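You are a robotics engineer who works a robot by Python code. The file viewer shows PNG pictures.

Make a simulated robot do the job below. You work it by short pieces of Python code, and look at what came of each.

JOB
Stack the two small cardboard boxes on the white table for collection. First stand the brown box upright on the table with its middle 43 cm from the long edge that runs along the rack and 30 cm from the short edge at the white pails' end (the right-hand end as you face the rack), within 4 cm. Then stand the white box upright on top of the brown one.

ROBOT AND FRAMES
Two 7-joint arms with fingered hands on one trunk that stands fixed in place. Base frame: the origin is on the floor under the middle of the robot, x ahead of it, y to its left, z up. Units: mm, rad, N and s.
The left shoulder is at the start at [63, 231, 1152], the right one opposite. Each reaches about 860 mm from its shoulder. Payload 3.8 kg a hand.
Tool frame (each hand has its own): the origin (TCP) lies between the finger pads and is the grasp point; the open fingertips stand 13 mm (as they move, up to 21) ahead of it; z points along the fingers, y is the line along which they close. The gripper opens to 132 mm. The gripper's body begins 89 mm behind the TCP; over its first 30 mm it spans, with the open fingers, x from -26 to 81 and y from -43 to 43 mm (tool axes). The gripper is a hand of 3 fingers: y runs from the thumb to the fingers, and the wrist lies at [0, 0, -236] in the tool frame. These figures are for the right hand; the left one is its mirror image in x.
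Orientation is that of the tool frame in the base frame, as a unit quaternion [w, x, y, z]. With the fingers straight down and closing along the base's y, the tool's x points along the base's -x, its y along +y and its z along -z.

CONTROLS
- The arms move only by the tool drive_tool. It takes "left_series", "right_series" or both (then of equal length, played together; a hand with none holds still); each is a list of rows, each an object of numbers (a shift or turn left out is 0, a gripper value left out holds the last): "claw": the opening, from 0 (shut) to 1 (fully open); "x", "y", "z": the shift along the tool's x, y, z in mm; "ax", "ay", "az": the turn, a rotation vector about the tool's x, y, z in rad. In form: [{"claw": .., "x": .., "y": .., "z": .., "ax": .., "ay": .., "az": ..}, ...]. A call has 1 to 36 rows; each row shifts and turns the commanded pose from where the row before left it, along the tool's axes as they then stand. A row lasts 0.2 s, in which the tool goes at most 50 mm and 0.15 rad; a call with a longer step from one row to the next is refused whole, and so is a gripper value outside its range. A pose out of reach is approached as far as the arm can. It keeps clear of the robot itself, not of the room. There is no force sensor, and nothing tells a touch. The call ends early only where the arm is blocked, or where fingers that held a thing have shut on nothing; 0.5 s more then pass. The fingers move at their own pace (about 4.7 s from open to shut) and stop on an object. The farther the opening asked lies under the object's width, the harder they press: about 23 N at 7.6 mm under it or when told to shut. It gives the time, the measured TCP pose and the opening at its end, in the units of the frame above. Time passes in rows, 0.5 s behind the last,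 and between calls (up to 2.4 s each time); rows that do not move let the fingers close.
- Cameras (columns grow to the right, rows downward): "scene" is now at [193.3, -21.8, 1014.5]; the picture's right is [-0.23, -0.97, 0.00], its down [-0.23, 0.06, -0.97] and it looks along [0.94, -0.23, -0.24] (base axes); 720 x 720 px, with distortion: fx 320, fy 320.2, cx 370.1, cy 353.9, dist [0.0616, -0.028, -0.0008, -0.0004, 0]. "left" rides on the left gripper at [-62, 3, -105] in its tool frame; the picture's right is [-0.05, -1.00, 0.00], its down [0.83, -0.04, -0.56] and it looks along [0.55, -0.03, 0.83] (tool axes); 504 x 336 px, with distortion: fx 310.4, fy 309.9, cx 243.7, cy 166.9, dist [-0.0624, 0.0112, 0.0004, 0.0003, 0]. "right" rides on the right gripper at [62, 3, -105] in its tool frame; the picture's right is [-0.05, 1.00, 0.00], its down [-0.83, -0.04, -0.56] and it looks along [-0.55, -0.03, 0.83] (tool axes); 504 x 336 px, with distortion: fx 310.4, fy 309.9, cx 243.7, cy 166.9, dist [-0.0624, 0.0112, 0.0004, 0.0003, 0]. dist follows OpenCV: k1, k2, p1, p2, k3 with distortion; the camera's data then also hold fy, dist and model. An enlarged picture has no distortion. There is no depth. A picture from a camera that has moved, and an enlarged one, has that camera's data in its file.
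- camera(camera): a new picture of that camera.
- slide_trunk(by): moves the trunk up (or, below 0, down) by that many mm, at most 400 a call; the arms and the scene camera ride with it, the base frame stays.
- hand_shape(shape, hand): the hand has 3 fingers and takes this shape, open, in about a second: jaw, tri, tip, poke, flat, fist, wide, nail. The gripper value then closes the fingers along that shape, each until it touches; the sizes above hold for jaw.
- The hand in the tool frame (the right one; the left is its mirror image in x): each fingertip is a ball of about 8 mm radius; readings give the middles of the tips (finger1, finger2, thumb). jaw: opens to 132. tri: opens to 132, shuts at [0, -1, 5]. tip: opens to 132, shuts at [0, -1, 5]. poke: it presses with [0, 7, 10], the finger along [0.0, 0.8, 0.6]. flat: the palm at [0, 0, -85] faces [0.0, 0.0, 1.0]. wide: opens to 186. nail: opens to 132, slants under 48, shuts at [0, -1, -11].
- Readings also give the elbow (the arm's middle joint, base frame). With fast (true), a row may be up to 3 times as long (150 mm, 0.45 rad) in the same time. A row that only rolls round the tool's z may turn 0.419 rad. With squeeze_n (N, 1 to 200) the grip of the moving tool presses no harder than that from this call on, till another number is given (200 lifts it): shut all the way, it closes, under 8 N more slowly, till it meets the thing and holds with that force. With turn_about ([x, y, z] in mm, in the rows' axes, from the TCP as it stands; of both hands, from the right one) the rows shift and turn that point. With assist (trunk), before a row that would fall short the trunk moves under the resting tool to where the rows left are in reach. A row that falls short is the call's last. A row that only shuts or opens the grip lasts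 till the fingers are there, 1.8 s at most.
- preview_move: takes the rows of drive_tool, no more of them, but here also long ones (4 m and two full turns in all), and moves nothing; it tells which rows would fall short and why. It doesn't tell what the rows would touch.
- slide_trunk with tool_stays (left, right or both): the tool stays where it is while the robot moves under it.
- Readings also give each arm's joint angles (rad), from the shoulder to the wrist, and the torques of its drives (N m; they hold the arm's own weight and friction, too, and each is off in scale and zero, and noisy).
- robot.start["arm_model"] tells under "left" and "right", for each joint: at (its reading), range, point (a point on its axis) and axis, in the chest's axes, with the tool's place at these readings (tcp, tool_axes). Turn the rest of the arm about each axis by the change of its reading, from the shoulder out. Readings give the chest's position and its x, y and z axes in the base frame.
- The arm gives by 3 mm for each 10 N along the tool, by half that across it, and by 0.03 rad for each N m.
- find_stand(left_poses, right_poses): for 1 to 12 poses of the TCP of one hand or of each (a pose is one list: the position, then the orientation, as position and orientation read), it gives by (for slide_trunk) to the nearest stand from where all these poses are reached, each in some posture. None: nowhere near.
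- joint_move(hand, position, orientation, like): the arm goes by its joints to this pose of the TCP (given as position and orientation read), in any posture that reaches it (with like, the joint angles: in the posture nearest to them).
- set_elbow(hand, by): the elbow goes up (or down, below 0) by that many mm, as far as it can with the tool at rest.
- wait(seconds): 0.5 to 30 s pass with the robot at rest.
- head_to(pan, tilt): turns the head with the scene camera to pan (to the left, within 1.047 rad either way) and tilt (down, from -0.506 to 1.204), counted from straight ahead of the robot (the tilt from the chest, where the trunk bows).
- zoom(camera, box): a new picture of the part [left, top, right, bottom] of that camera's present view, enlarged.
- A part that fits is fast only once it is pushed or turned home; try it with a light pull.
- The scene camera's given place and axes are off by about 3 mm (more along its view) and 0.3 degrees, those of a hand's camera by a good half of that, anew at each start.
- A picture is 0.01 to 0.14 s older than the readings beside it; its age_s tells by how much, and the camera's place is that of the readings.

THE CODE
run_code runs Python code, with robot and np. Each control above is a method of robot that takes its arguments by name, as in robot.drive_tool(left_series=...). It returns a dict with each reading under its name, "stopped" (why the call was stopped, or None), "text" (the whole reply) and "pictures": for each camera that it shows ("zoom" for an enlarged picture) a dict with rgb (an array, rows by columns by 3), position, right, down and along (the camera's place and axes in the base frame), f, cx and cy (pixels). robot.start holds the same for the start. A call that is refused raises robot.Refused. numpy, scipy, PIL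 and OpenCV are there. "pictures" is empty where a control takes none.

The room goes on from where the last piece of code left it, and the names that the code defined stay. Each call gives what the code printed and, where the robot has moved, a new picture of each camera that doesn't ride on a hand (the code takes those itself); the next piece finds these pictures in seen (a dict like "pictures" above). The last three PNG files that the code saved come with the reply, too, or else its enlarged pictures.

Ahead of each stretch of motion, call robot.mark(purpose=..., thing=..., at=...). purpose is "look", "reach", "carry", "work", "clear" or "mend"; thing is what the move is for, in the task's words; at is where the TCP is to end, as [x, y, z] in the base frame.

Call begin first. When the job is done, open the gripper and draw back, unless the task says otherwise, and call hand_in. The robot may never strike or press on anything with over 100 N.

Request:
begin()

```text
The code runs in /workdir/runs/start0.
time_s: 0.0
left_position: [301.2, 46.5, 1301.3]
left_orientation: [0.001, -0.001, 1.0, -0.002]
left_gripper_width: 132.0
left_shape: jaw
left_fingertips: [[-10.8, 74.2, 5.4], [11.7, 73.4, 4.8], [0.5, -75.2, 4.5]]
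left_joint angles: [2.709, 0.899, -1.196, 1.529, -0.703, 2.002, -0.054]
left_joint torques: [10.28, 1.94, 6.03, -2.93, -0.04, 0.09, 0.03]
left_elbow: [268.7, 305.5, 1393.3]
right_position: [308.9, -206.8, 1266.7]
right_orientation: [0.001, 0.0, 1.0, 0.0]
right_gripper_width: 132.1
right_shape: jaw
right_fingertips: [[11.4, 73.8, 5.0], [-11.8, 74.4, 4.6], [0.3, -75.0, 4.2]]
right_joint angles: [0.257, 2.56, 0.836, 1.646, -0.494, 1.854, 2.395]
right_joint torques: [4.87, 4.31, 3.11, -4.05, 0.01, 0.0, 0.0]
right_elbow: [110.1, -402.2, 1393.9]
trunk travel left (down, up): [-424.0, 58.0]
chest position: [23.3, 0.5, 1127.4]
chest axes: [[0.9384, -0.0002, -0.3456], [0.0002, 1.0, 0.0], [0.3456, -0.0001, 0.9384]]
head pan, tilt: [-0.236, 0.239]
at 0 s; pictures: scene
```

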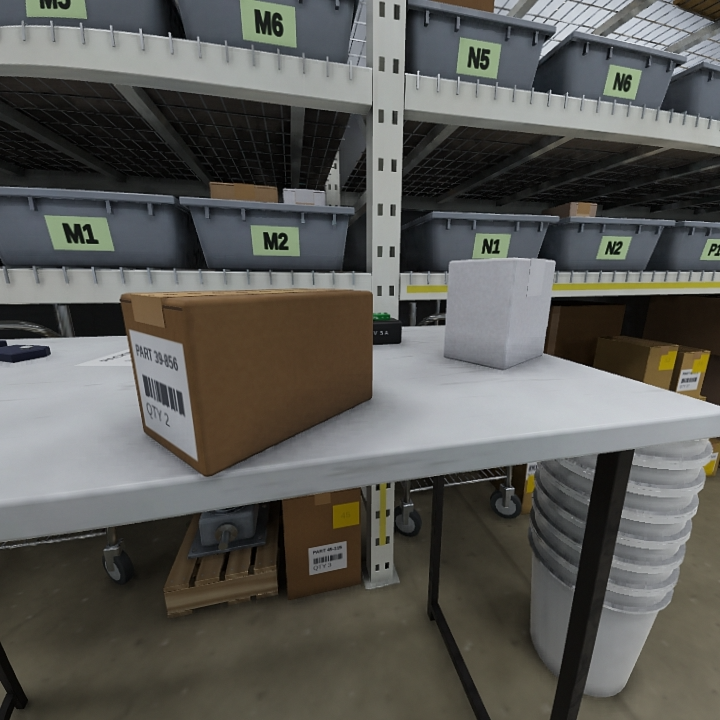

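```python
import json
from PIL import Image
print({k:v for k,v in robot.start.items() if k not in ('pictures','text')})
for c in ['scene','left','right']:
    r=robot.camera(camera=c)
    p=r['pictures'][c]
    print(c,{k:v for k,v in p.items() if k!='rgb'})
    Image.fromarray(p['rgb']).save(f'{c}0.png')
    globals()['p0_'+c]=p
```

```text
{'stopped': None, 'time_s': 0.0, 'left_position': [301.2, 46.5, 1301.3], 'left_orientation': [0.001, -0.001, 1.0, -0.002], 'left_gripper_width': 132.0, 'left_shape': 'jaw', 'left_fingertips': [[-10.8, 74.2, 5.4], [11.7, 73.4, 4.8], [0.5, -75.2, 4.5]], 'left_joint angles': [2.709, 0.899, -1.196, 1.529, -0.703, 2.002, -0.054], 'left_joint torques': [10.28, 1.94, 6.03, -2.93, -0.04, 0.09, 0.03], 'left_elbow': [268.7, 305.5, 1393.3], 'right_position': [308.9, -206.8, 1266.7], 'right_orientation': [0.001, 0.0, 1.0, 0.0], 'right_gripper_width': 132.1, 'right_shape': 'jaw', 'right_fingertips': [[11.4, 73.8, 5.0], [-11.8, 74.4, 4.6], [0.3, -75.0, 4.2]], 'right_joint angles': [0.257, 2.56, 0.836, 1.646, -0.494, 1.854, 2.395], 'right_joint torques': [4.87, 4.31, 3.11, -4.05, 0.01, 0.0, 0.0], 'right_elbow': [110.1, -402.2, 1393.9], 'trunk travel left (down, up)': [-424.0, 58.0], 'chest position': [23.3, 0.5, 1127.4], 'chest axes': [[0.9384, -0.0002, -0.3456], [0.0002, 1.0, 0.0], [0.3456, -0.0001, 0.9384]], 'head pan, tilt': [-0.236, 0.239], 'arm_model': {'left': {'at': [2.70875, 0.89884, -1.19625, 1.52978, -0.70407, 2.00189, -0.0548], 'range': [[-1.15192, 2.96706], [-0.40143, 2.56563], [-2.56563, 2.56563], [0.03491, 2.51327], [-2.86234, 2.86234], [-2.00713, 2.00713], [-3.00197, 3.00197]], 'point': [[20.0, 173.9, 0.0], [28.6, 231.4, 37.2], [62.1, 262.1, 122.6], [136.9, 306.4, 332.9], [138.0, 230.5, 397.6], [118.2, 47.0, 480.7], [137.2, 47.0, 429.1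]], 'axis': [[0.0, -0.9553, -0.2955], [-0.9078, -0.124, 0.4007], [-0.3465, -0.317, -0.8829], [0.9313, -0.2287, -0.2834], [0.0977, 0.9067, -0.4104], [0.937, 0.0552, 0.3451], [-0.3457, 0.0012, 0.9384]], 'slides': [False, False, False, False, False, False, False], 'tcp': [199.9, 46.8, 258.9], 'tool_axes': [[-0.9384, -0.0004, -0.3457], [0.0, 1.0, -0.0012], [0.3457, -0.0012, -0.9384]]}, 'right': {'at': [0.25604, 2.55987, 0.83531, 1.64637, -0.4934, 1.85319, 2.39546], 'range': [[-1.15192, 2.96706], [-0.40143, 2.56563], [-2.56563, 2.56563], [0.03491, 2.51327], [-2.86234, 2.86234], [-2.00713, 2.00713], [-3.00197, 3.00197]], 'point': [[20.0, -173.9, 0.0], [25.2, -242.7, 0.6], [9.6, -296.5, 79.5], [-11.8, -402.2, 280.0], [33.6, -350.0, 351.8], [137.8, -207.5, 450.7], [156.8, -207.4, 399.1]], 'axis': [[0.0, -0.9553, 0.2955], [-0.9674, -0.0748, -0.2419], [-0.161, -0.5556, 0.8157], [-0.8484, 0.5001, 0.1732], [0.5149, 0.7043, 0.4887], [-0.6892, 0.6791, -0.2525], [0.346, 0.0023, -0.9382]], 'slides': [False, False, False, False, False, False, False], 'tcp': [219.6, -206.9, 228.9], 'tool_axes': [[-0.9382, 0.0004, -0.346], [-0.0004, 1.0, 0.0023], [0.346, 0.0023, -0.9382]]}}}
scene {'position': array([ 193.3,  -21.8, 1014.5]), 'right': array([-0.2336, -0.9723,  0.    ]), 'down': array([-0.2299,  0.0552, -0.9717]), 'along': array([ 0.9448, -0.2269, -0.2364]), 'f': 320.0, 'cx': 370.1, 'cy': 353.9, 'fy': 320.2, 'dist': array([ 0.0616, -0.028 , -0.0008, -0.0004,  0.    ]), 'model': 'radial', 'age_s': 0.105}
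left {'position': array([ 363.3,   49.9, 1405.3]), 'right': array([ 0.0525, -0.9986,  0.0023]), 'down': array([-0.8305, -0.0424,  0.5554]), 'along': array([-0.5545, -0.0311, -0.8316]), 'f': 310.4, 'cx': 243.7, 'cy': 166.9, 'fy': 309.9, 'dist': array([-0.0624,  0.0112,  0.0004,  0.0003,  0.    ]), 'model': 'radial', 'age_s': 0.119}
right {'position': array([ 248.7, -203.7, 1371.3]), 'right': array([0.0543, 0.9985, 0.0035]), 'down': array([ 0.8297, -0.0471,  0.5562]), 'along': array([ 0.5556, -0.0273, -0.8311]), 'f': 310.4, 'cx': 243.7, 'cy': 166.9, 'fy': 309.9, 'dist': array([-0.0624,  0.0112,  0.0004,  0.0003,  0.    ]), 'model': 'radial', 'age_s': 0.127}
at 0 s; pictures: scene0.png, left0.png, right0.png
```

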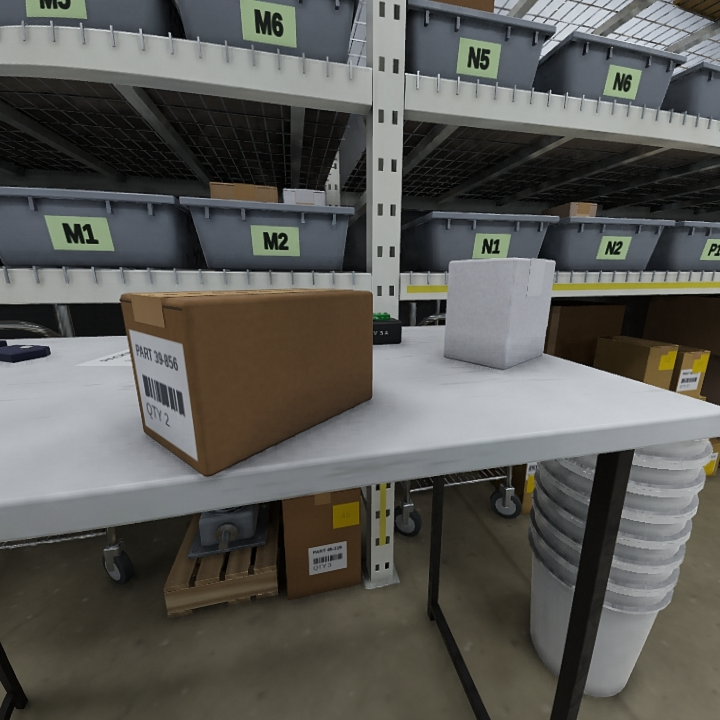

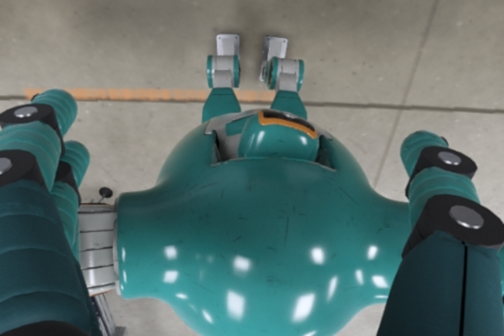

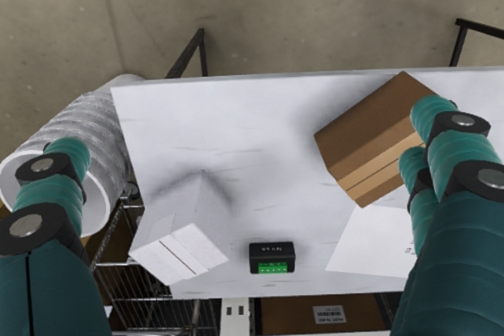

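```python
import cv2
Z={}
def zoom(name,cam,box):
    r=robot.zoom(camera=cam,box=box)
    p=r['pictures']['zoom']; Z[name]=p
    Image.fromarray(p['rgb']).save(name+'.png')
    print(name,p['rgb'].shape,{k:v for k,v in p.items() if k!='rgb'})
    return p
zoom('sb','scene',[100,240,400,540])
zoom('sw','scene',[420,230,580,390])
zoom('rall','right',[90,20,420,330])
```

```text
sb (720, 720, 3) {'position': array([ 193.3,  -21.8, 1014.5]), 'right': array([-0.2336, -0.9723,  0.    ]), 'down': array([-0.2299,  0.0552, -0.9717]), 'along': array([ 0.9448, -0.2269, -0.2364]), 'f': 778.6, 'cx': 642.7, 'cy': 274.5, 'age_s': 0.105}
sw (720, 720, 3) {'position': array([ 193.3,  -21.8, 1014.5]), 'right': array([-0.2336, -0.9723,  0.    ]), 'down': array([-0.2299,  0.0552, -0.9717]), 'along': array([ 0.9448, -0.2269, -0.2364]), 'f': 1453.3, 'cx': -219.5, 'cy': 556.5, 'age_s': 0.105}
rall (332, 504, 3) {'position': array([ 248.7, -203.7, 1371.3]), 'right': array([0.0543, 0.9985, 0.0035]), 'down': array([ 0.8297, -0.0471,  0.5562]), 'along': array([ 0.5556, -0.0273, -0.8311]), 'f': 320.4, 'cx': 239.6, 'cy': 157.0, 'age_s': 0.127}
at 0 s; pictures: sb.png, sw.png, rall.png
```

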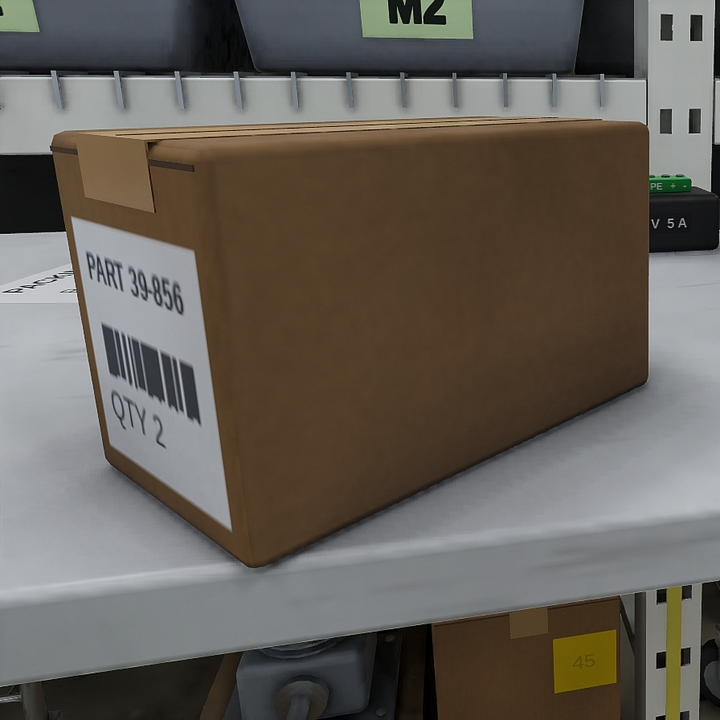

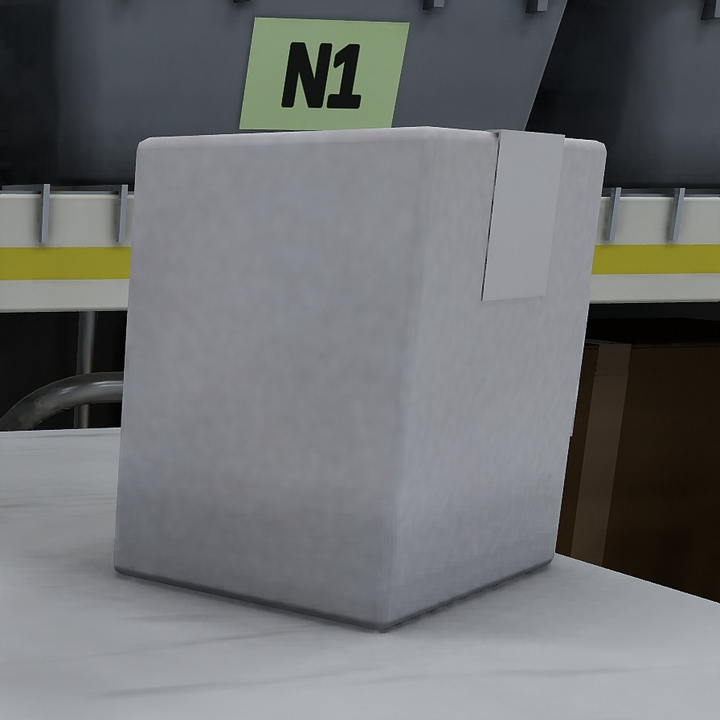

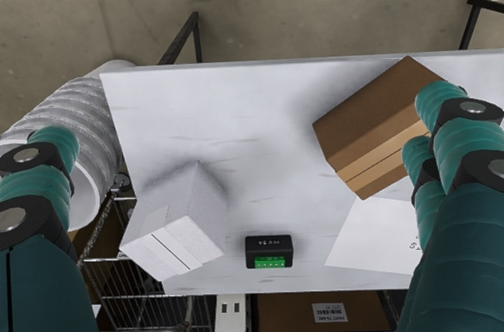

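```python
zoom('rb','right',[285,60,510,210])
zoom('rw','right',[80,165,290,305])
zoom('rc','right',[80,60,200,140])
```

```text
Traceback (most recent call last):
  File "code3", line 2, in <module>
    zoom('rb','right',[285,60,510,210])
    ~~~~^^^^^^^^^^^^^^^^^^^^^^^^^^^^^^^
  File "code2", line 5, in zoom
    r=robot.zoom(camera=cam,box=box)
Refused: 510 is not a number from 0 to 504
at 0 s; pictures: none, as the robot has not moved
```

```python
zoom('sc','scene',[560,330,720,490])
zoom('sd','scene',[340,280,460,400])
zoom('se','scene',[0,300,260,560])
```

```text
sc (720, 720, 3) {'position': array([ 193.3,  -21.8, 1014.5]), 'right': array([-0.2336, -0.9723,  0.    ]), 'down': array([-0.2299,  0.0552, -0.9717]), 'along': array([ 0.9448, -0.2269, -0.2364]), 'f': 1472.8, 'cx': -848.7, 'cy': 107.4, 'age_s': 0.105}
sd (720, 720, 3) {'position': array([ 193.3,  -21.8, 1014.5]), 'right': array([-0.2336, -0.9723,  0.    ]), 'down': array([-0.2299,  0.0552, -0.9717]), 'along': array([ 0.9448, -0.2269, -0.2364]), 'f': 1927.6, 'cx': 180.9, 'cy': 442.9, 'age_s': 0.105}
se (720, 720, 3) {'position': array([ 193.3,  -21.8, 1014.5]), 'right': array([-0.2336, -0.9723,  0.    ]), 'down': array([-0.2299,  0.0552, -0.9717]), 'along': array([ 0.9448, -0.2269, -0.2364]), 'f': 904.3, 'cx': 1021.8, 'cy': 150.8, 'age_s': 0.105}
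at 0 s; pictures: sc.png, sd.png, se.png
```

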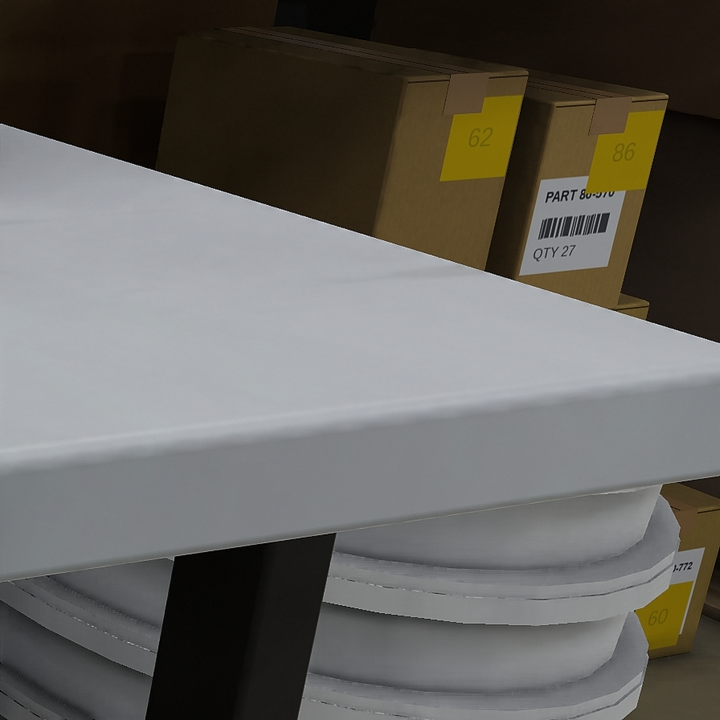

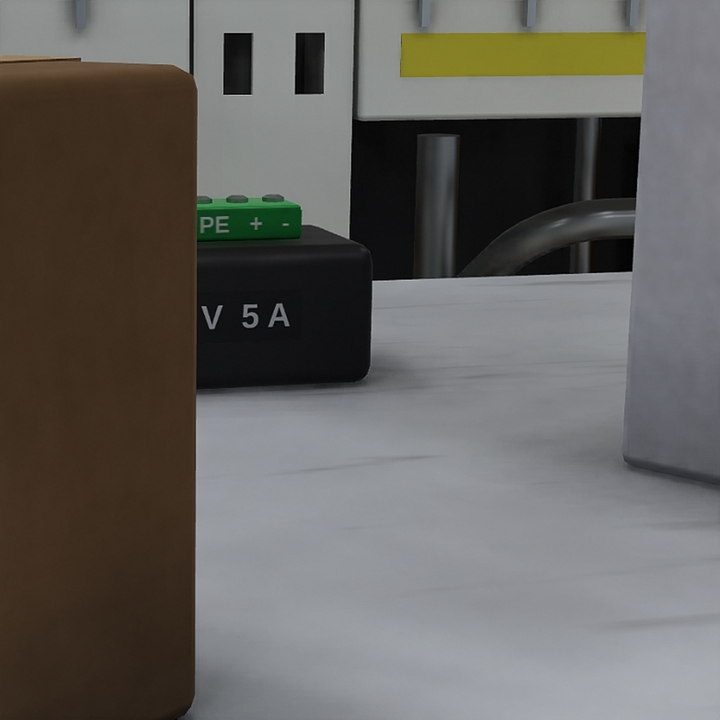

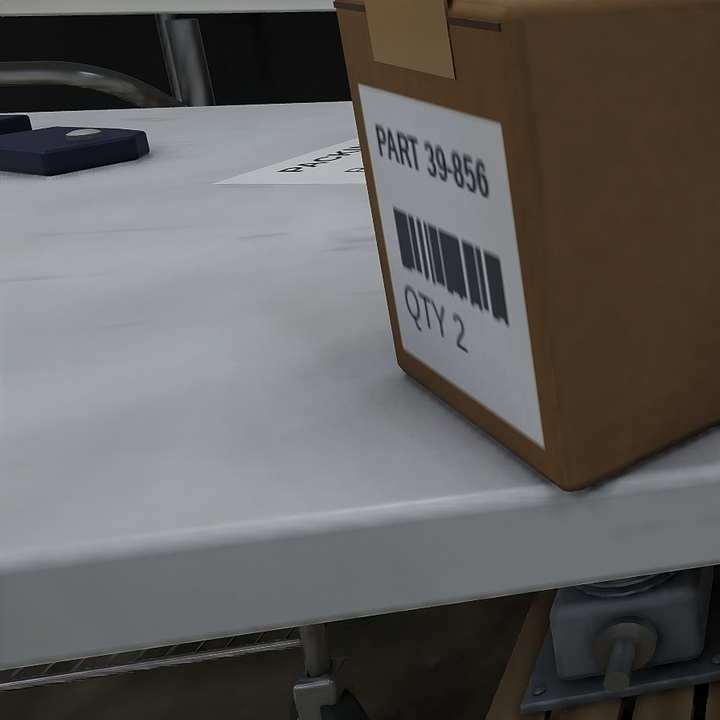

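```python
def zoom(name,cam,box,up=1):
    r=robot.zoom(camera=cam,box=box)
    p=r['pictures']['zoom']; Z[name]=p
    im=Image.fromarray(p['rgb'])
    if up!=1: im=im.resize((im.width*up,im.height*up),Image.BICUBIC)
    im.save(name+'.png')
    print(name,p['rgb'].shape,{k:v for k,v in p.items() if k in('f','cx','cy')})
    return p
zoom('rb','right',[279,60,504,210],2)
zoom('rw','right',[80,165,290,305],2)
zoom('rc','right',[80,60,200,140],2)
```

```text
rb (332, 504, 3) {'f': 654.0, 'cx': -73.1, 'cy': 236.9}
rw (332, 504, 3) {'f': 713.3, 'cx': 391.7, 'cy': 4.5}
rc (332, 504, 3) {'f': 1242.5, 'cx': 675.4, 'cy': 439.7}
at 0 s; pictures: rb.png, rw.png, rc.png
```

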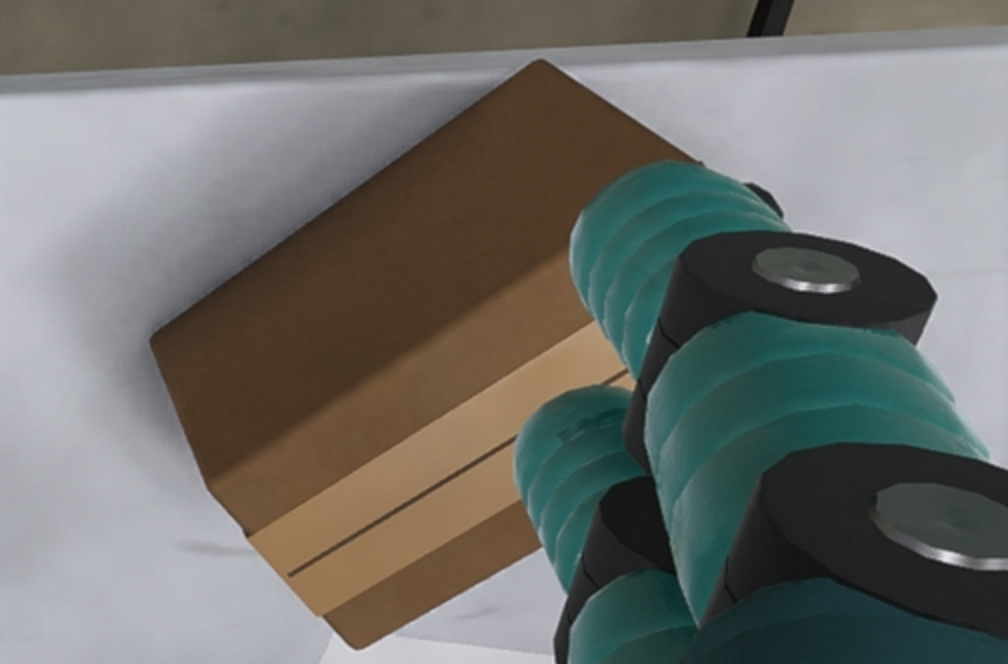

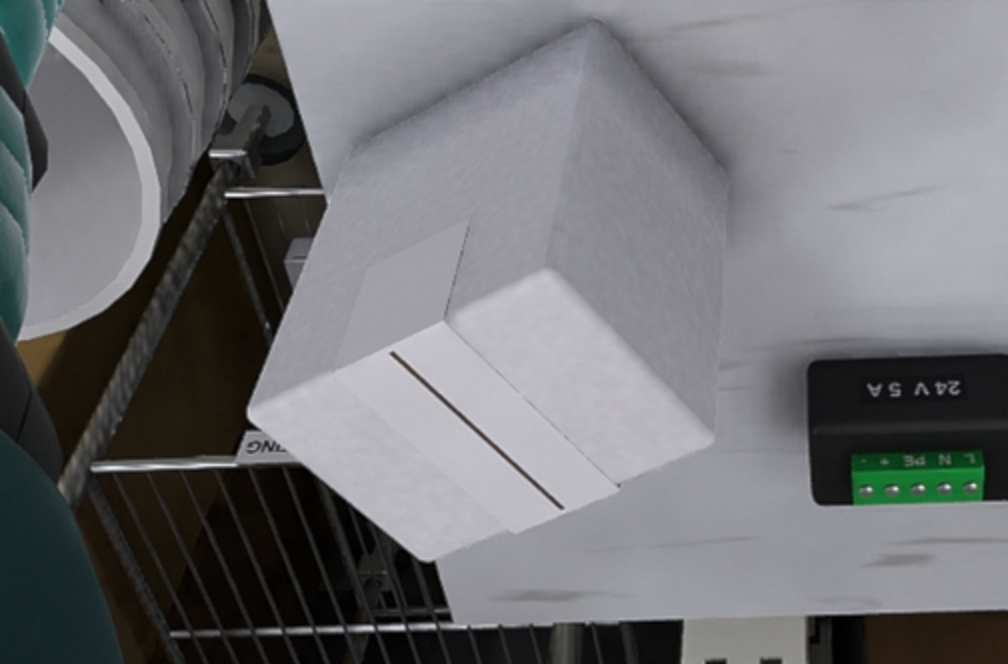

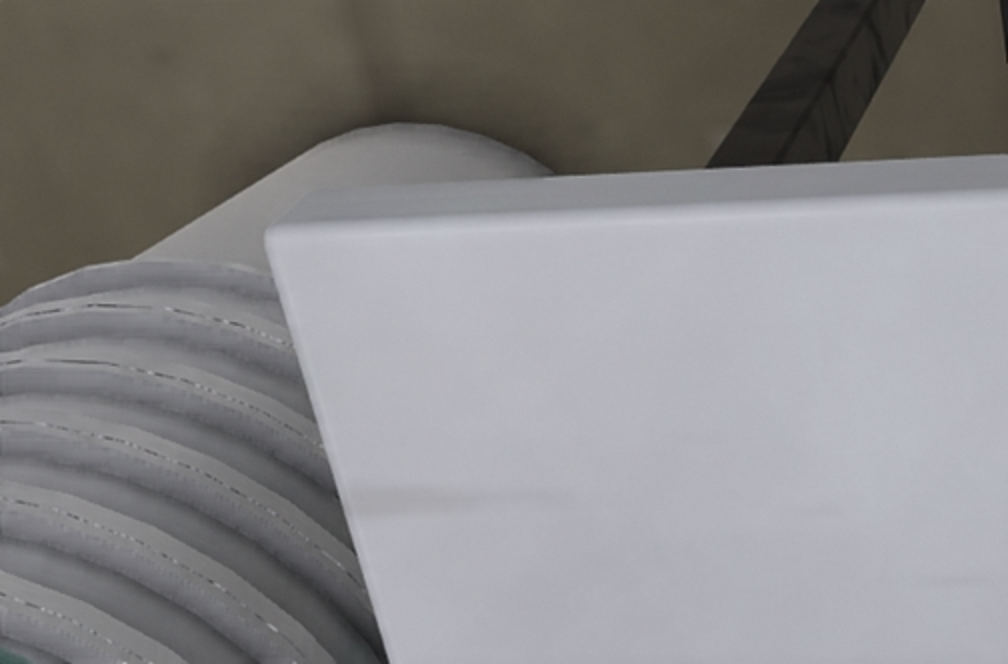

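```python
def ray(p,u,v):
    if 'dist' in p and p.get('dist') is not None:
        K=np.array([[p['f'],0,p['cx']],[0,p['fy'],p['cy']],[0,0,1]])
        x,y=cv2.undistortPoints(np.array([[[u,v]]],float),K,np.array(p['dist']))[0,0]
    else:
        x=(u-p['cx'])/p['f']; y=(v-p['cy'])/p['f']
    d=x*np.array(p['right'])+y*np.array(p['down'])+np.array(p['along'])
    return np.array(p['position'],float),d/np.linalg.norm(d)
def proj(p,P):
    P=np.atleast_2d(P)-p['position']
    c=np.stack([P@p['right'],P@p['down'],P@p['along']],1)
    if 'dist' in p and p.get('dist') is not None:
        K=np.array([[p['f'],0,p['cx']],[0,p['fy'],p['cy']],[0,0,1]])
        return cv2.projectPoints(c,np.zeros(3),np.zeros(3),K,np.array(p['dist']))[0][:,0]
    return np.stack([c[:,0]/c[:,2]*p['f']+p['cx'],c[:,1]/c[:,2]*p['f']+p['cy']],1)
def tri(*rs):
    A=np.zeros((3,3));b=np.zeros(3)
    for o,d in rs:
        M=np.eye(3)-np.outer(d,d);A+=M;b+=M@o
    P=np.linalg.solve(A,b)
    return P.round(1),[round(float(np.linalg.norm(np.cross(P-o,d))),1) for o,d in rs]
def onz(r,z):
    o,d=r; return (o+d*(z-o[2])/d[2]).round(1)
R2=lambda n,u,v: ray(Z[n],(u-.5)/2,(v-.5)/2)
S=lambda n,u,v: ray(Z[n],u,v)
print('brown near bottom',tri(S('sb',254,570),R2('rb',541,57)))
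print('brown right bottom',tri(S('sb',648,385),R2('rb',149,342)))
print('brown right top',tri(S('sb',649,121),R2('rb',207,487)))
print('white near bottom',tri(S('sw',386,633),R2('rw',594,17)))
print('white near top',tri(S('sw',428,126),R2('rw',547,268)))
print('white left top',tri(S('sw',137,138),R2('rw',716,440)))
print('white right top',tri(S('sw',607,140),R2('rw',245,414)))
print('white left bot',tri(S('sw',113,572),R2('rw',731,175)))
print('white right bot',tri(S('sw',553,564),R2('rw',350,150)))
print('psu',tri(S('sd',371,381),R2('rw',808,360)))
print('psu green',tri(S('sd',301,205),R2('rw',851,476)))
```

```text
brown near bottom (array([402.3,  40.3, 885.9]), [2.5, 2.5])
brown right bottom (array([511.1, -96.7, 886.1]), [4.1, 4.1])
brown right top (array([ 506.9,  -97.6, 1001.3]), [2.3, 2.3])
white near bottom (array([ 568.5, -299.9,  887.2]), [3.7, 3.7])
white near top (array([ 566.6, -297.4, 1036.2]), [1.9, 1.9])
white left top (array([ 652.1, -250.7, 1036.3]), [2.6, 2.6])
white right top (array([ 628.7, -412.8, 1036.1]), [2.8, 2.8])
white left bot (array([ 654.9, -250.7,  888.3]), [4.0, 4.0])
white right bot (array([ 632.1, -414.9,  887. ]), [3.8, 3.8])
psu (array([ 775.7, -221.9,  887.5]), [3.4, 3.4])
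psu green (array([ 793.9, -203.4,  942.8]), [2.9, 2.9])
at 0 s; pictures: none, as the robot has not moved
```

```python
zt=886
print('near-right corner',onz(R2('rc',263,230),zt))
print('near edge',onz(R2('rc',1000,190),zt),onz(R2('rb',0,93),zt),onz(R2('rb',1000,43),zt))
print('right edge',onz(R2('rc',386,660),zt),onz(R2('rw',268,2),zt),onz(R2('rw',326,195),zt),onz(R2('rw',437,565),zt))
print('far-right corner',onz(R2('rw',454,624),zt),'far edge',onz(R2('rw',1000,611),zt))
print('scene far edge',onz(S('sd',380,280),zt),onz(S('sd',630,272),zt),onz(S('se',30,111),zt),onz(S('se',350,101),zt))
print('scene right edge',onz(S('sc',0,124),zt),onz(S('sc',719,343),zt),onz(S('sw',560,554),zt))
print('scene near edge',onz(S('sc',0,465),zt),onz(S('sc',719,362),zt),onz(S('se',0,560),zt),onz(S('se',500,497),zt))
from scipy.optimize import least_squares
from scipy.spatial.transform import Rotation as Rot
def corners(b,z0):
    cx,cy,th,L,W,H=b
    u=np.array([np.cos(th),np.sin(th),0]);v=np.array([-np.sin(th),np.cos(th),0])
    return lambda i,j,k: np.array([cx,cy,z0])+i*u*L/2+j*v*W/2+np.array([0,0,H*k])
h=lambda u,v:((u-.5)/2,(v-.5)/2)
obs=[('b',(-1,-1,0),'sb',(254,571)),('b',(1,-1,0),'sb',(648,385)),('b',(1,-1,1),'sb',(649,121)),('b',(-1,1,0),'sb',(106,463)),('b',(-1,1,1),'sb',(49,131)),('b',(-1,-1,1),'sb',(205,141)),
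('b',(-1,-1,0),'rb',h(541,56)),('b',(1,-1,0),'rb',h(148,342)),('b',(1,-1,1),'rb',h(206,487)),('b',(1,1,1),'rb',h(355,654)),
('w',(-1,1,0),'sw',(386,633)),('w',(-1,1,1),'sw',(428,126)),('w',(1,1,1),'sw',(137,138)),('w',(-1,-1,1),'sw',(607,140)),('w',(1,1,0),'sw',(113,572)),('w',(-1,-1,0),'sw',(553,564)),
('w',(-1,1,0),'rw',h(594,17)),('w',(-1,1,1),'rw',h(547,266)),('w',(1,1,1),'rw',h(717,441)),('w',(-1,-1,1),'rw',h(243,414)),('w',(1,-1,1),'rw',h(426,565)),('w',(1,1,0),'rw',h(731,175)),('w',(-1,-1,0),'rw',h(350,150))]
def adj(p,e):
    q=dict(p);R=Rot.from_rotvec(e[3:]).as_matrix()
    q['position']=p['position']+e[:3]
    for k in('right','down','along'): q[k]=R@p[k]
    return q
def res(x):
    z0=x[0];B={'b':corners(x[1:7],z0),'w':corners(x[7:13],z0)}
    es=x[13:19];er=x[19:25];out=[]
    for o,c,n,uv in obs:
        p=adj(Z[n],es if n[0]=='s' else er)
        P=B[o](*c)
        out+=list((proj(p,P)[0]-uv)/p['f']*np.linalg.norm(P-p['position'])/1.0)
    out+=list(es[:3]/3)+list(es[3:]/0.005)+list(er[:3]/1.8)+list(er[3:]/0.003)
    return np.array(out)
x0=np.r_[886,490,0,-0.9,175,80,115,640,-330,0.5,100,130,150,np.zeros(12)]
s=least_squares(res,x0,x_scale='jac');np.set_printoptions(suppress=True,precision=3,linewidth=160)
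print(s.x[0],s.x[1:7],s.x[7:13],s.x[13:19],s.x[19:25],sep='\n');print(s.fun.round(1))
fit0=s.x
```

```text
near-right corner [ 404.9 -428.1  886. ]
near edge [ 405.  -280.2  886. ] [ 405. -156.  886.] [406.8 210.3 886. ]
right edge [ 502.5 -429.9  886. ] [ 557.6 -429.2  886. ] [ 661.3 -429.7  886. ] [ 931.2 -431.2  886. ]
far-right corner [ 986.4 -431.9  886. ] far edge [ 992.6 -118.9  886. ]
scene far edge [ 976.3 -298.3  886. ] [ 972.2 -413.8  886. ] [997.  533.7 886. ] [988.  324.2 886. ]
scene right edge [ 612.8 -430.4  886. ] [ 409.5 -432.7  886. ] [ 642.1 -431.6  886. ]
scene near edge [ 398.5 -232.3  886. ] [ 401.9 -419.8  886. ] [403.3 148.6 886. ] [402.7  53.2 886. ]
892.878754698953
[488.617   0.572  -0.89  171.869  99.234 110.381]
[ 637.267 -329.993    0.502   97.74   130.895  145.656]
[ 3.163  1.417  0.934 -0.002 -0.006 -0.002]
[-1.139 -0.51  -0.336 -0.003  0.004  0.001]
[ 0.  -0.1  0.2 -1.7  0.   0.1  0.4  0.1  0.3 -0.  -1.7  0.9 -1.1 -0.2 -0.6 -1.4  0.4  1.1  0.6  0.  -0.7 -0.8  1.9  0.4 -0.5  0.6 -0.2  0.9 -0.3  0.2  0.2
 -0.8  1.3 -0.9  0.2  1.1 -0.3  0.7  0.1  0.8  0.  -0.1 -0.7 -0.7  0.  -0.8  1.1  0.5  0.3 -0.3 -1.2 -0.3 -0.6 -0.3 -0.2 -0.9  1.3  0.4]
at 0 s; pictures: none, as the robot has not moved
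```

```python
edges=[('n','rc',h(263,230)),('r','rc',h(263,230)),('n','rc',h(1000,190)),('n','rb',h(0,93)),('n','rb',h(1000,43)),('r','rc',h(386,660)),('r','rw',h(268,2)),('r','rw',h(326,195)),('r','rw',h(437,565)),('f','rw',h(454,624)),('f','rw',h(1000,611)),
('f','sd',(380,280)),('f','sd',(630,272)),('f','se',(30,111)),('f','se',(350,101)),('r','sc',(0,124)),('r','sc',(719,343)),('r','sw',(560,554)),('n','sc',(0,465)),('n','sc',(719,362)),('n','se',(0,560)),('n','se',(500,497))]
def res2(x):
    out=list(res(x[:25]));z0=x[0];xn,xf,yr,a=x[25:29]
    u=np.array([np.cos(a),np.sin(a),0]);v=np.array([-np.sin(a),np.cos(a),0])
    for e,n,uv in edges:
        p=adj(Z[n],x[13:19] if n[0]=='s' else x[19:25]);o,d=ray(p,*uv)
        P,t={'n':(xn*u,v),'f':(xf*u,v),'r':(yr*v,u)}[e];P=P+[0,0,z0]
        nn=np.cross(d,t);nn/=np.linalg.norm(nn);out.append((P-o)@nn/1.0)
    return np.array(out)
s=least_squares(res2,np.r_[fit0,404,988,-430,0],x_scale='jac');fit1=s.x
print(s.x[0],s.x[1:7],s.x[7:13],s.x[13:19],s.x[19:25],s.x[25:],sep='\n');print(s.fun.round(1))
print('sd',np.sqrt(np.diag(np.linalg.inv(s.jac.T@s.jac))))
def Rq(q): return Rot.from_quat([q[1],q[2],q[3],q[0]])
def qR(R): q=R.as_quat(); return [float(q[3]),float(q[0]),float(q[1]),float(q[2])]
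P0=np.array(robot.start['right_position']);R0=Rq(robot.start['right_orientation'])
for nm,uv,xs in [('f1 dip',(463,120),24),('f1 pip',(492,177),25),('th dip',(41,165),12),('th pip',(26,225),13),('f1 tip',(428,113),12),('th tip',(70,155),0)]:
    o,d=ray(p0_right,*uv);o=R0.inv().apply(o-P0);d=R0.inv().apply(d)
    print(nm,o+d*(xs-o[0])/d[0])
def down(yaw,tilt=0):
    # tool y at base angle yaw, fingers down; tilt about tool y
    y=np.array([np.cos(yaw),np.sin(yaw),0]);z=np.array([0,0,-1.]);x=np.cross(y,z)
    return Rot.from_matrix(np.stack([x,y,z],1))*Rot.from_rotvec([0,tilt,0])
yb=np.radians(39);yw=np.radians(29)
poses=[[489,0,1050]+qR(down(yb)),[489,0,970]+qR(down(yb)),[556,-130,970]+qR(down(yw)),[637,-330,1085]+qR(down(yw)),[637,-330,1005]+qR(down(yw)),[556,-130,1115]+qR(down(yw)),[556,-130,1200]+qR(down(yw))]
print(robot.find_stand(right_poses=poses)['text'])
```

```text
892.029780387107
[488.663   0.391  -0.89  171.868  99.209 110.75 ]
[ 637.474 -330.397    0.502   97.812  131.031  146.189]
[ 3.297  1.423  1.223 -0.004 -0.003 -0.002]
[-1.187 -0.512 -0.44  -0.003  0.004  0.001]
[ 399.751  972.175 -426.893   -0.001]
[-0.1  0.3  0.  -1.3  0.1  0.3  0.4  0.2  0.3 -0.3 -1.6  1.1 -1.2 -0.  -0.6 -1.4  0.4  1.2  0.5  0.2 -1.  -0.2  2.2  0.7 -0.2  0.5 -0.   1.3 -0.6  0.5 -0.3
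 -0.   1.3 -1.   0.   1.2 -0.4  0.9 -0.1  0.9 -0.1  0.1 -0.7 -0.8  0.1 -0.9  1.1  0.5  0.4 -0.8 -0.7 -0.4 -0.7 -0.3 -0.2 -1.2  1.5  0.4 -0.6  0.3 -0.2  0.3
 -0.1 -0.9 -0.  -0.  -0.2  1.  -1.  -0.1  0.2 -0.3  0.3  1.1  1.   0.6  1.5 -0.7  0.2  0.2]
sd [3.836 3.094 2.306 0.005 1.729 1.502 1.249 4.313 2.626 0.005 1.103 1.49  1.428 1.906 2.157 2.781 0.001 0.001 0.003 1.595 1.636 1.754 0.002 0.002 0.003 2.522
 7.854 3.461 0.003]
f1 dip [ 24.     58.054 -33.57 ]
f1 pip [ 25.     47.78  -59.469]
th dip [ 12.    -62.19  -26.185]
th pip [ 13.    -49.78  -54.101]
f1 tip [12.    67.371 -3.144]
th tip [  0.    -69.763   0.012]
by: None
at 0 s; pictures: scene
```

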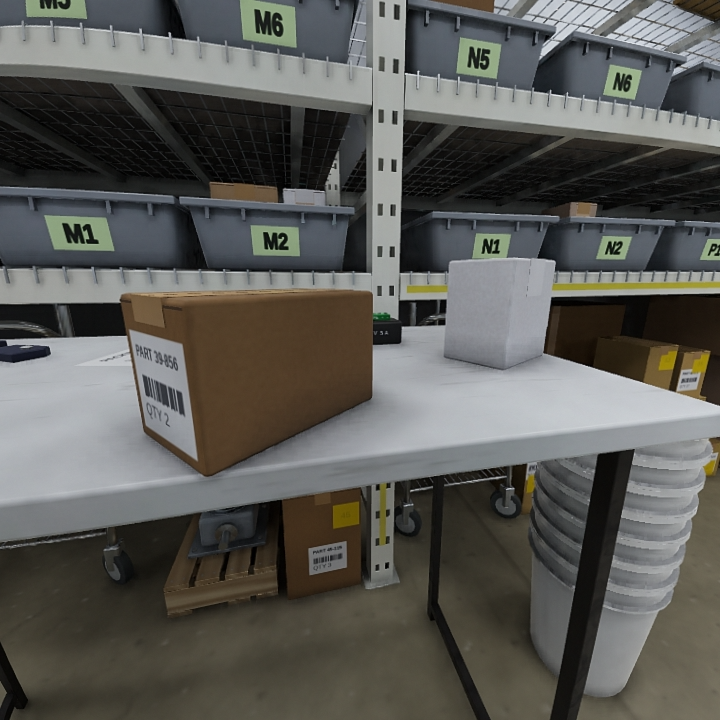

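```python
for p in poses:
    print(p[:3],robot.find_stand(right_poses=[p])['text'],'| left',robot.find_stand(left_poses=[p])['text'])
def rel(Pa,Ra,Pb,Rb,claw=None):
    d=Ra.inv().apply(np.array(Pb,float)-Pa);w=(Ra.inv()*Rb).as_rotvec()
    r=dict(x=float(d[0]),y=float(d[1]),z=float(d[2]),ax=float(w[0]),ay=float(w[1]),az=float(w[2]))
    if claw is not None:r['claw']=float(claw)
    return r
def chain(P,R,ps):
    rows=[]
    for Pb,Rb in ps:
        rows.append(rel(P,R,Pb,Rb));P=np.array(Pb,float);R=Rb
    return rows
r=robot.preview_move(right_series=chain(P0,R0,[(p[:3],Rq(p[3:])) for p in poses]))
print(r)
```

```text
[489, 0, 1050] by: 0.0 | left by: 0.0
[489, 0, 970] by: 0.0 | left by: 0.0
[556, -130, 970] by: 0.0 | left by: None
[637, -330, 1085] by: None | left by: None
[637, -330, 1005] by: None | left by: None
[556, -130, 1115] by: 0.0 | left by: None
[556, -130, 1200] by: None | left by: None
{'stopped': None, 'text': 'right hand would fall short: row 1, 2, 3, 4, 5, 6, 7 (row 1: joint 2 at its end (1 is at the shoulder); short by 263.0 mm and 0.663 rad; another posture of the arm reaches the last pose; with assist the robot looks for a place from which the rows are in reach)\nright fingertips at the last pose, as now bent (base frame): [[615.0, -84.0, 1194.0], [626.0, -105.0, 1194.0], [490.0, -166.0, 1195.0]]', 'right hand would fall short': 'row 1, 2, 3, 4, 5, 6, 7 (row 1: joint 2 at its end (1 is at the shoulder); short by 263.0 mm and 0.663 rad; another posture of the arm reaches the last pose; with assist the robot looks for a place from which the rows are in reach)', 'right fingertips at the last pose, as now bent (base frame)': [[615.0, -84.0, 1194.0], [626.0, -105.0, 1194.0], [490.0, -166.0, 1195.0]], 'pictures': {}}
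at 0 s; pictures: scene
```

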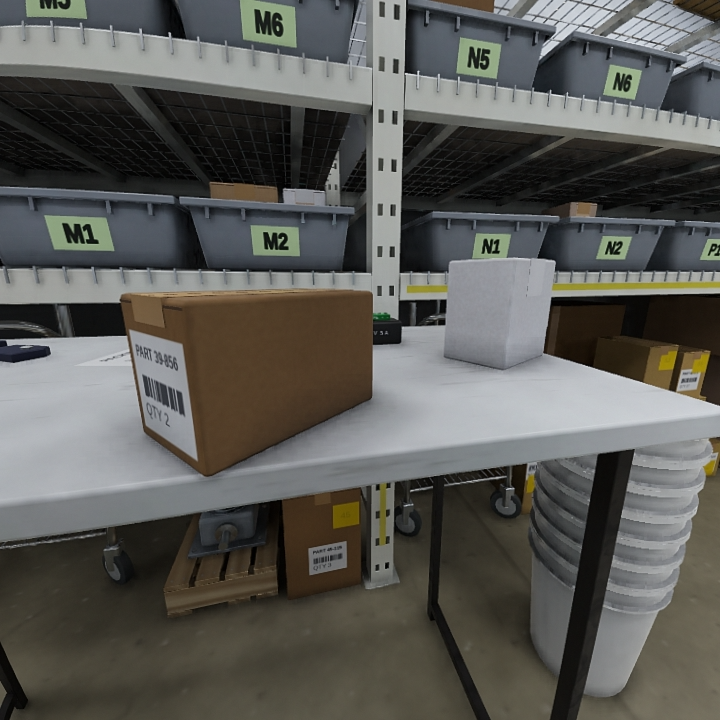

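```python
AM=robot.start['arm_model']
chestP=np.array(robot.start['chest position']);chestR=np.array(robot.start['chest axes']).T
def rv(a,t):
    K=np.array([[0,-a[2],a[1]],[a[2],0,-a[0]],[-a[1],a[0],0]]);return np.eye(3)+np.sin(t)*K+(1-np.cos(t))*K@K
def fk(hand,q,cP=None,cR=None,pts=False):
    cP=chestP if cP is None else cP;cR=chestR if cR is None else cR
    m=AM[hand];R=np.eye(3);t=np.zeros(3);J=[]
    for i in range(7):
        a=np.array(m['axis'][i]);a=a/np.linalg.norm(a);p=np.array(m['point'][i])
        J.append(cP+cR@(R@p+t))
        Ri=rv(a,q[i]-m['at'][i]);t=t+R@(p-Ri@p);R=R@Ri
    P=cP+cR@(R@np.array(m['tcp'])+t);Rt=cR@R@np.array(m['tool_axes']).T
    return (P,Rt,J) if pts else (P,Rt)
q0={k:np.array(robot.start[k+'_joint angles']) for k in('left','right')}
for k in q0:
    P,Rt,J=fk(k,q0[k],pts=True);print(k,P,Rt.round(2),np.array(J).round(),sep='\n')
def ik(hand,P,R,qi,w=0.0,margin=0.03,cP=None,cR=None):
    rg=np.array(AM[hand]['range']);lo=rg[:,0]+margin;hi=rg[:,1]-margin;Rm=R.as_matrix()
    def f(q):
        p,r=fk(hand,q,cP,cR);return np.r_[p-P,300*Rot.from_matrix(Rm.T@r).as_rotvec(),(w+0.05)*(q-qi)]
    s=least_squares(f,np.clip(qi,lo+1e-4,hi-1e-4),bounds=(lo,hi),max_nfev=60)
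    return s.x,np.linalg.norm(s.fun[:6])
rng=np.random.default_rng(0)
def allik(hand,P,R,n=14):
    rg=np.array(AM[hand]['range']);out=[]
    for i in range(n):
        q,e=ik(hand,np.array(P,float),R,q0[hand] if i==0 else rng.uniform(rg[:,0],rg[:,1]));out.append((e,q))
    return out
for p in [poses[1],poses[4],poses[5]]:
    print(p[:3])
    for e,q in allik('right',p[:3],Rq(p[3:])):
        if e<60: print('  ',round(e,1),q.round(2),fk('right',q,pts=True)[2][3].round())
```

```text
left
[ 300.164   47.219 1301.556]
[[-1. -0. -0.]
 [-0.  1. -0.]
 [ 0. -0. -1.]]
[[  42.  174. 1120.]
 [  63.  232. 1152.]
 [ 124.  263. 1221.]
 [ 267.  307. 1393.]
 [ 290.  231. 1453.]
 [ 300.   48. 1538.]
 [ 300.   48. 1483.]]
right
[ 308.262 -206.485 1266.738]
[[-1. -0.  0.]
 [-0.  1.  0.]
 [-0.  0. -1.]]
[[  42. -173. 1120.]
 [  47. -242. 1119.]
 [  60. -296. 1199.]
 [ 109. -402. 1394.]
 [ 176. -349. 1446.]
 [ 308. -207. 1503.]
 [ 308. -207. 1448.]]
[489, 0, 970]
   31.7 [ 2.74  0.39 -2.54  1.48 -0.18  0.93  2.97] [ 297. -158. 1364.]
   50.4 [ 2.66 -0.37  2.54  1.28 -1.96 -1.53 -0.88] [ 252.   14. 1249.]
   50.4 [ 2.66 -0.37  2.54  1.28 -1.96 -1.53 -0.88] [ 252.   14. 1249.]
   0.0 [ 2.15  0.7  -1.52  1.55 -1.27  1.45 -2.54] [ 376. -276. 1234.]
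   0.0 [ 2.47  0.64 -2.    1.55 -0.9   1.14 -2.71] [ 344. -238. 1314.]
   0.0 [ 1.75  0.54 -0.91  1.54  1.45 -1.91  0.64] [ 390. -266. 1111.]
   50.4 [ 2.66 -0.37  2.54  1.28  1.19  1.53  2.26] [ 252.   14. 1249.]
[637, -330, 1005]
   0.0 [ 1.73  0.93 -0.76  0.89  1.26 -1.92 -0.23] [ 358. -381. 1147.]
   0.0 [2.07 0.18 1.65 0.89 1.63 1.8  2.  ] [ 386. -180. 1177.]
   0.0 [ 1.72  0.92 -0.73  0.88  1.24 -1.93 -0.23] [ 358. -380. 1145.]
   0.0 [ 1.73  0.93 -0.78  0.89  1.28 -1.91 -0.22] [ 357. -382. 1149.]
   0.0 [ 2.27  0.98 -2.17  0.89 -0.84  1.43  2.81] [ 340. -360. 1265.]
   0.0 [2.08 0.18 1.67 0.89 1.62 1.79 2.  ] [ 386. -180. 1179.]
   59.8 [ 1.81  1.15 -1.15  1.29 -1.57  1.7  -2.97] [ 325. -429. 1181.]
   29.2 [ 2.    0.61  0.04  0.06  0.21 -1.83 -0.67] [ 381. -283. 1213.]
   0.0 [2.35 0.33 2.41 0.88 0.91 1.45 2.1 ] [ 369. -199. 1259.]
[556, -130, 1115]
   24.0 [ 2.75  0.67 -2.54  1.12 -0.35  1.42  2.97] [ 295. -245. 1378.]
   0.0 [ 2.42 -0.27  1.72  1.24 -1.68 -1.98 -1.  ] [ 303.  -26. 1231.]
   0.0 [ 2.5  -0.25  1.88  1.24 -1.78 -1.9  -0.99] [ 294.  -26. 1250.]
   0.0 [ 2.1   0.86 -1.1   1.23  1.75 -1.94  0.4 ] [ 363. -329. 1239.]
   0.0 [ 2.7  -0.15  2.28  1.23  1.08  1.68  2.23] [ 275.  -39. 1304.]
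   0.0 [ 2.14  0.87 -1.19  1.23  1.8  -1.9   0.39] [ 358. -330. 1250.]
   0.0 [ 2.14  0.87 -1.19  1.23  1.8  -1.9   0.39] [ 359. -330. 1249.]
   0.0 [ 2.54  0.88 -1.94  1.23 -0.87  1.55 -2.93] [ 317. -309. 1338.]
at 0 s; pictures: none, as the robot has not moved
```

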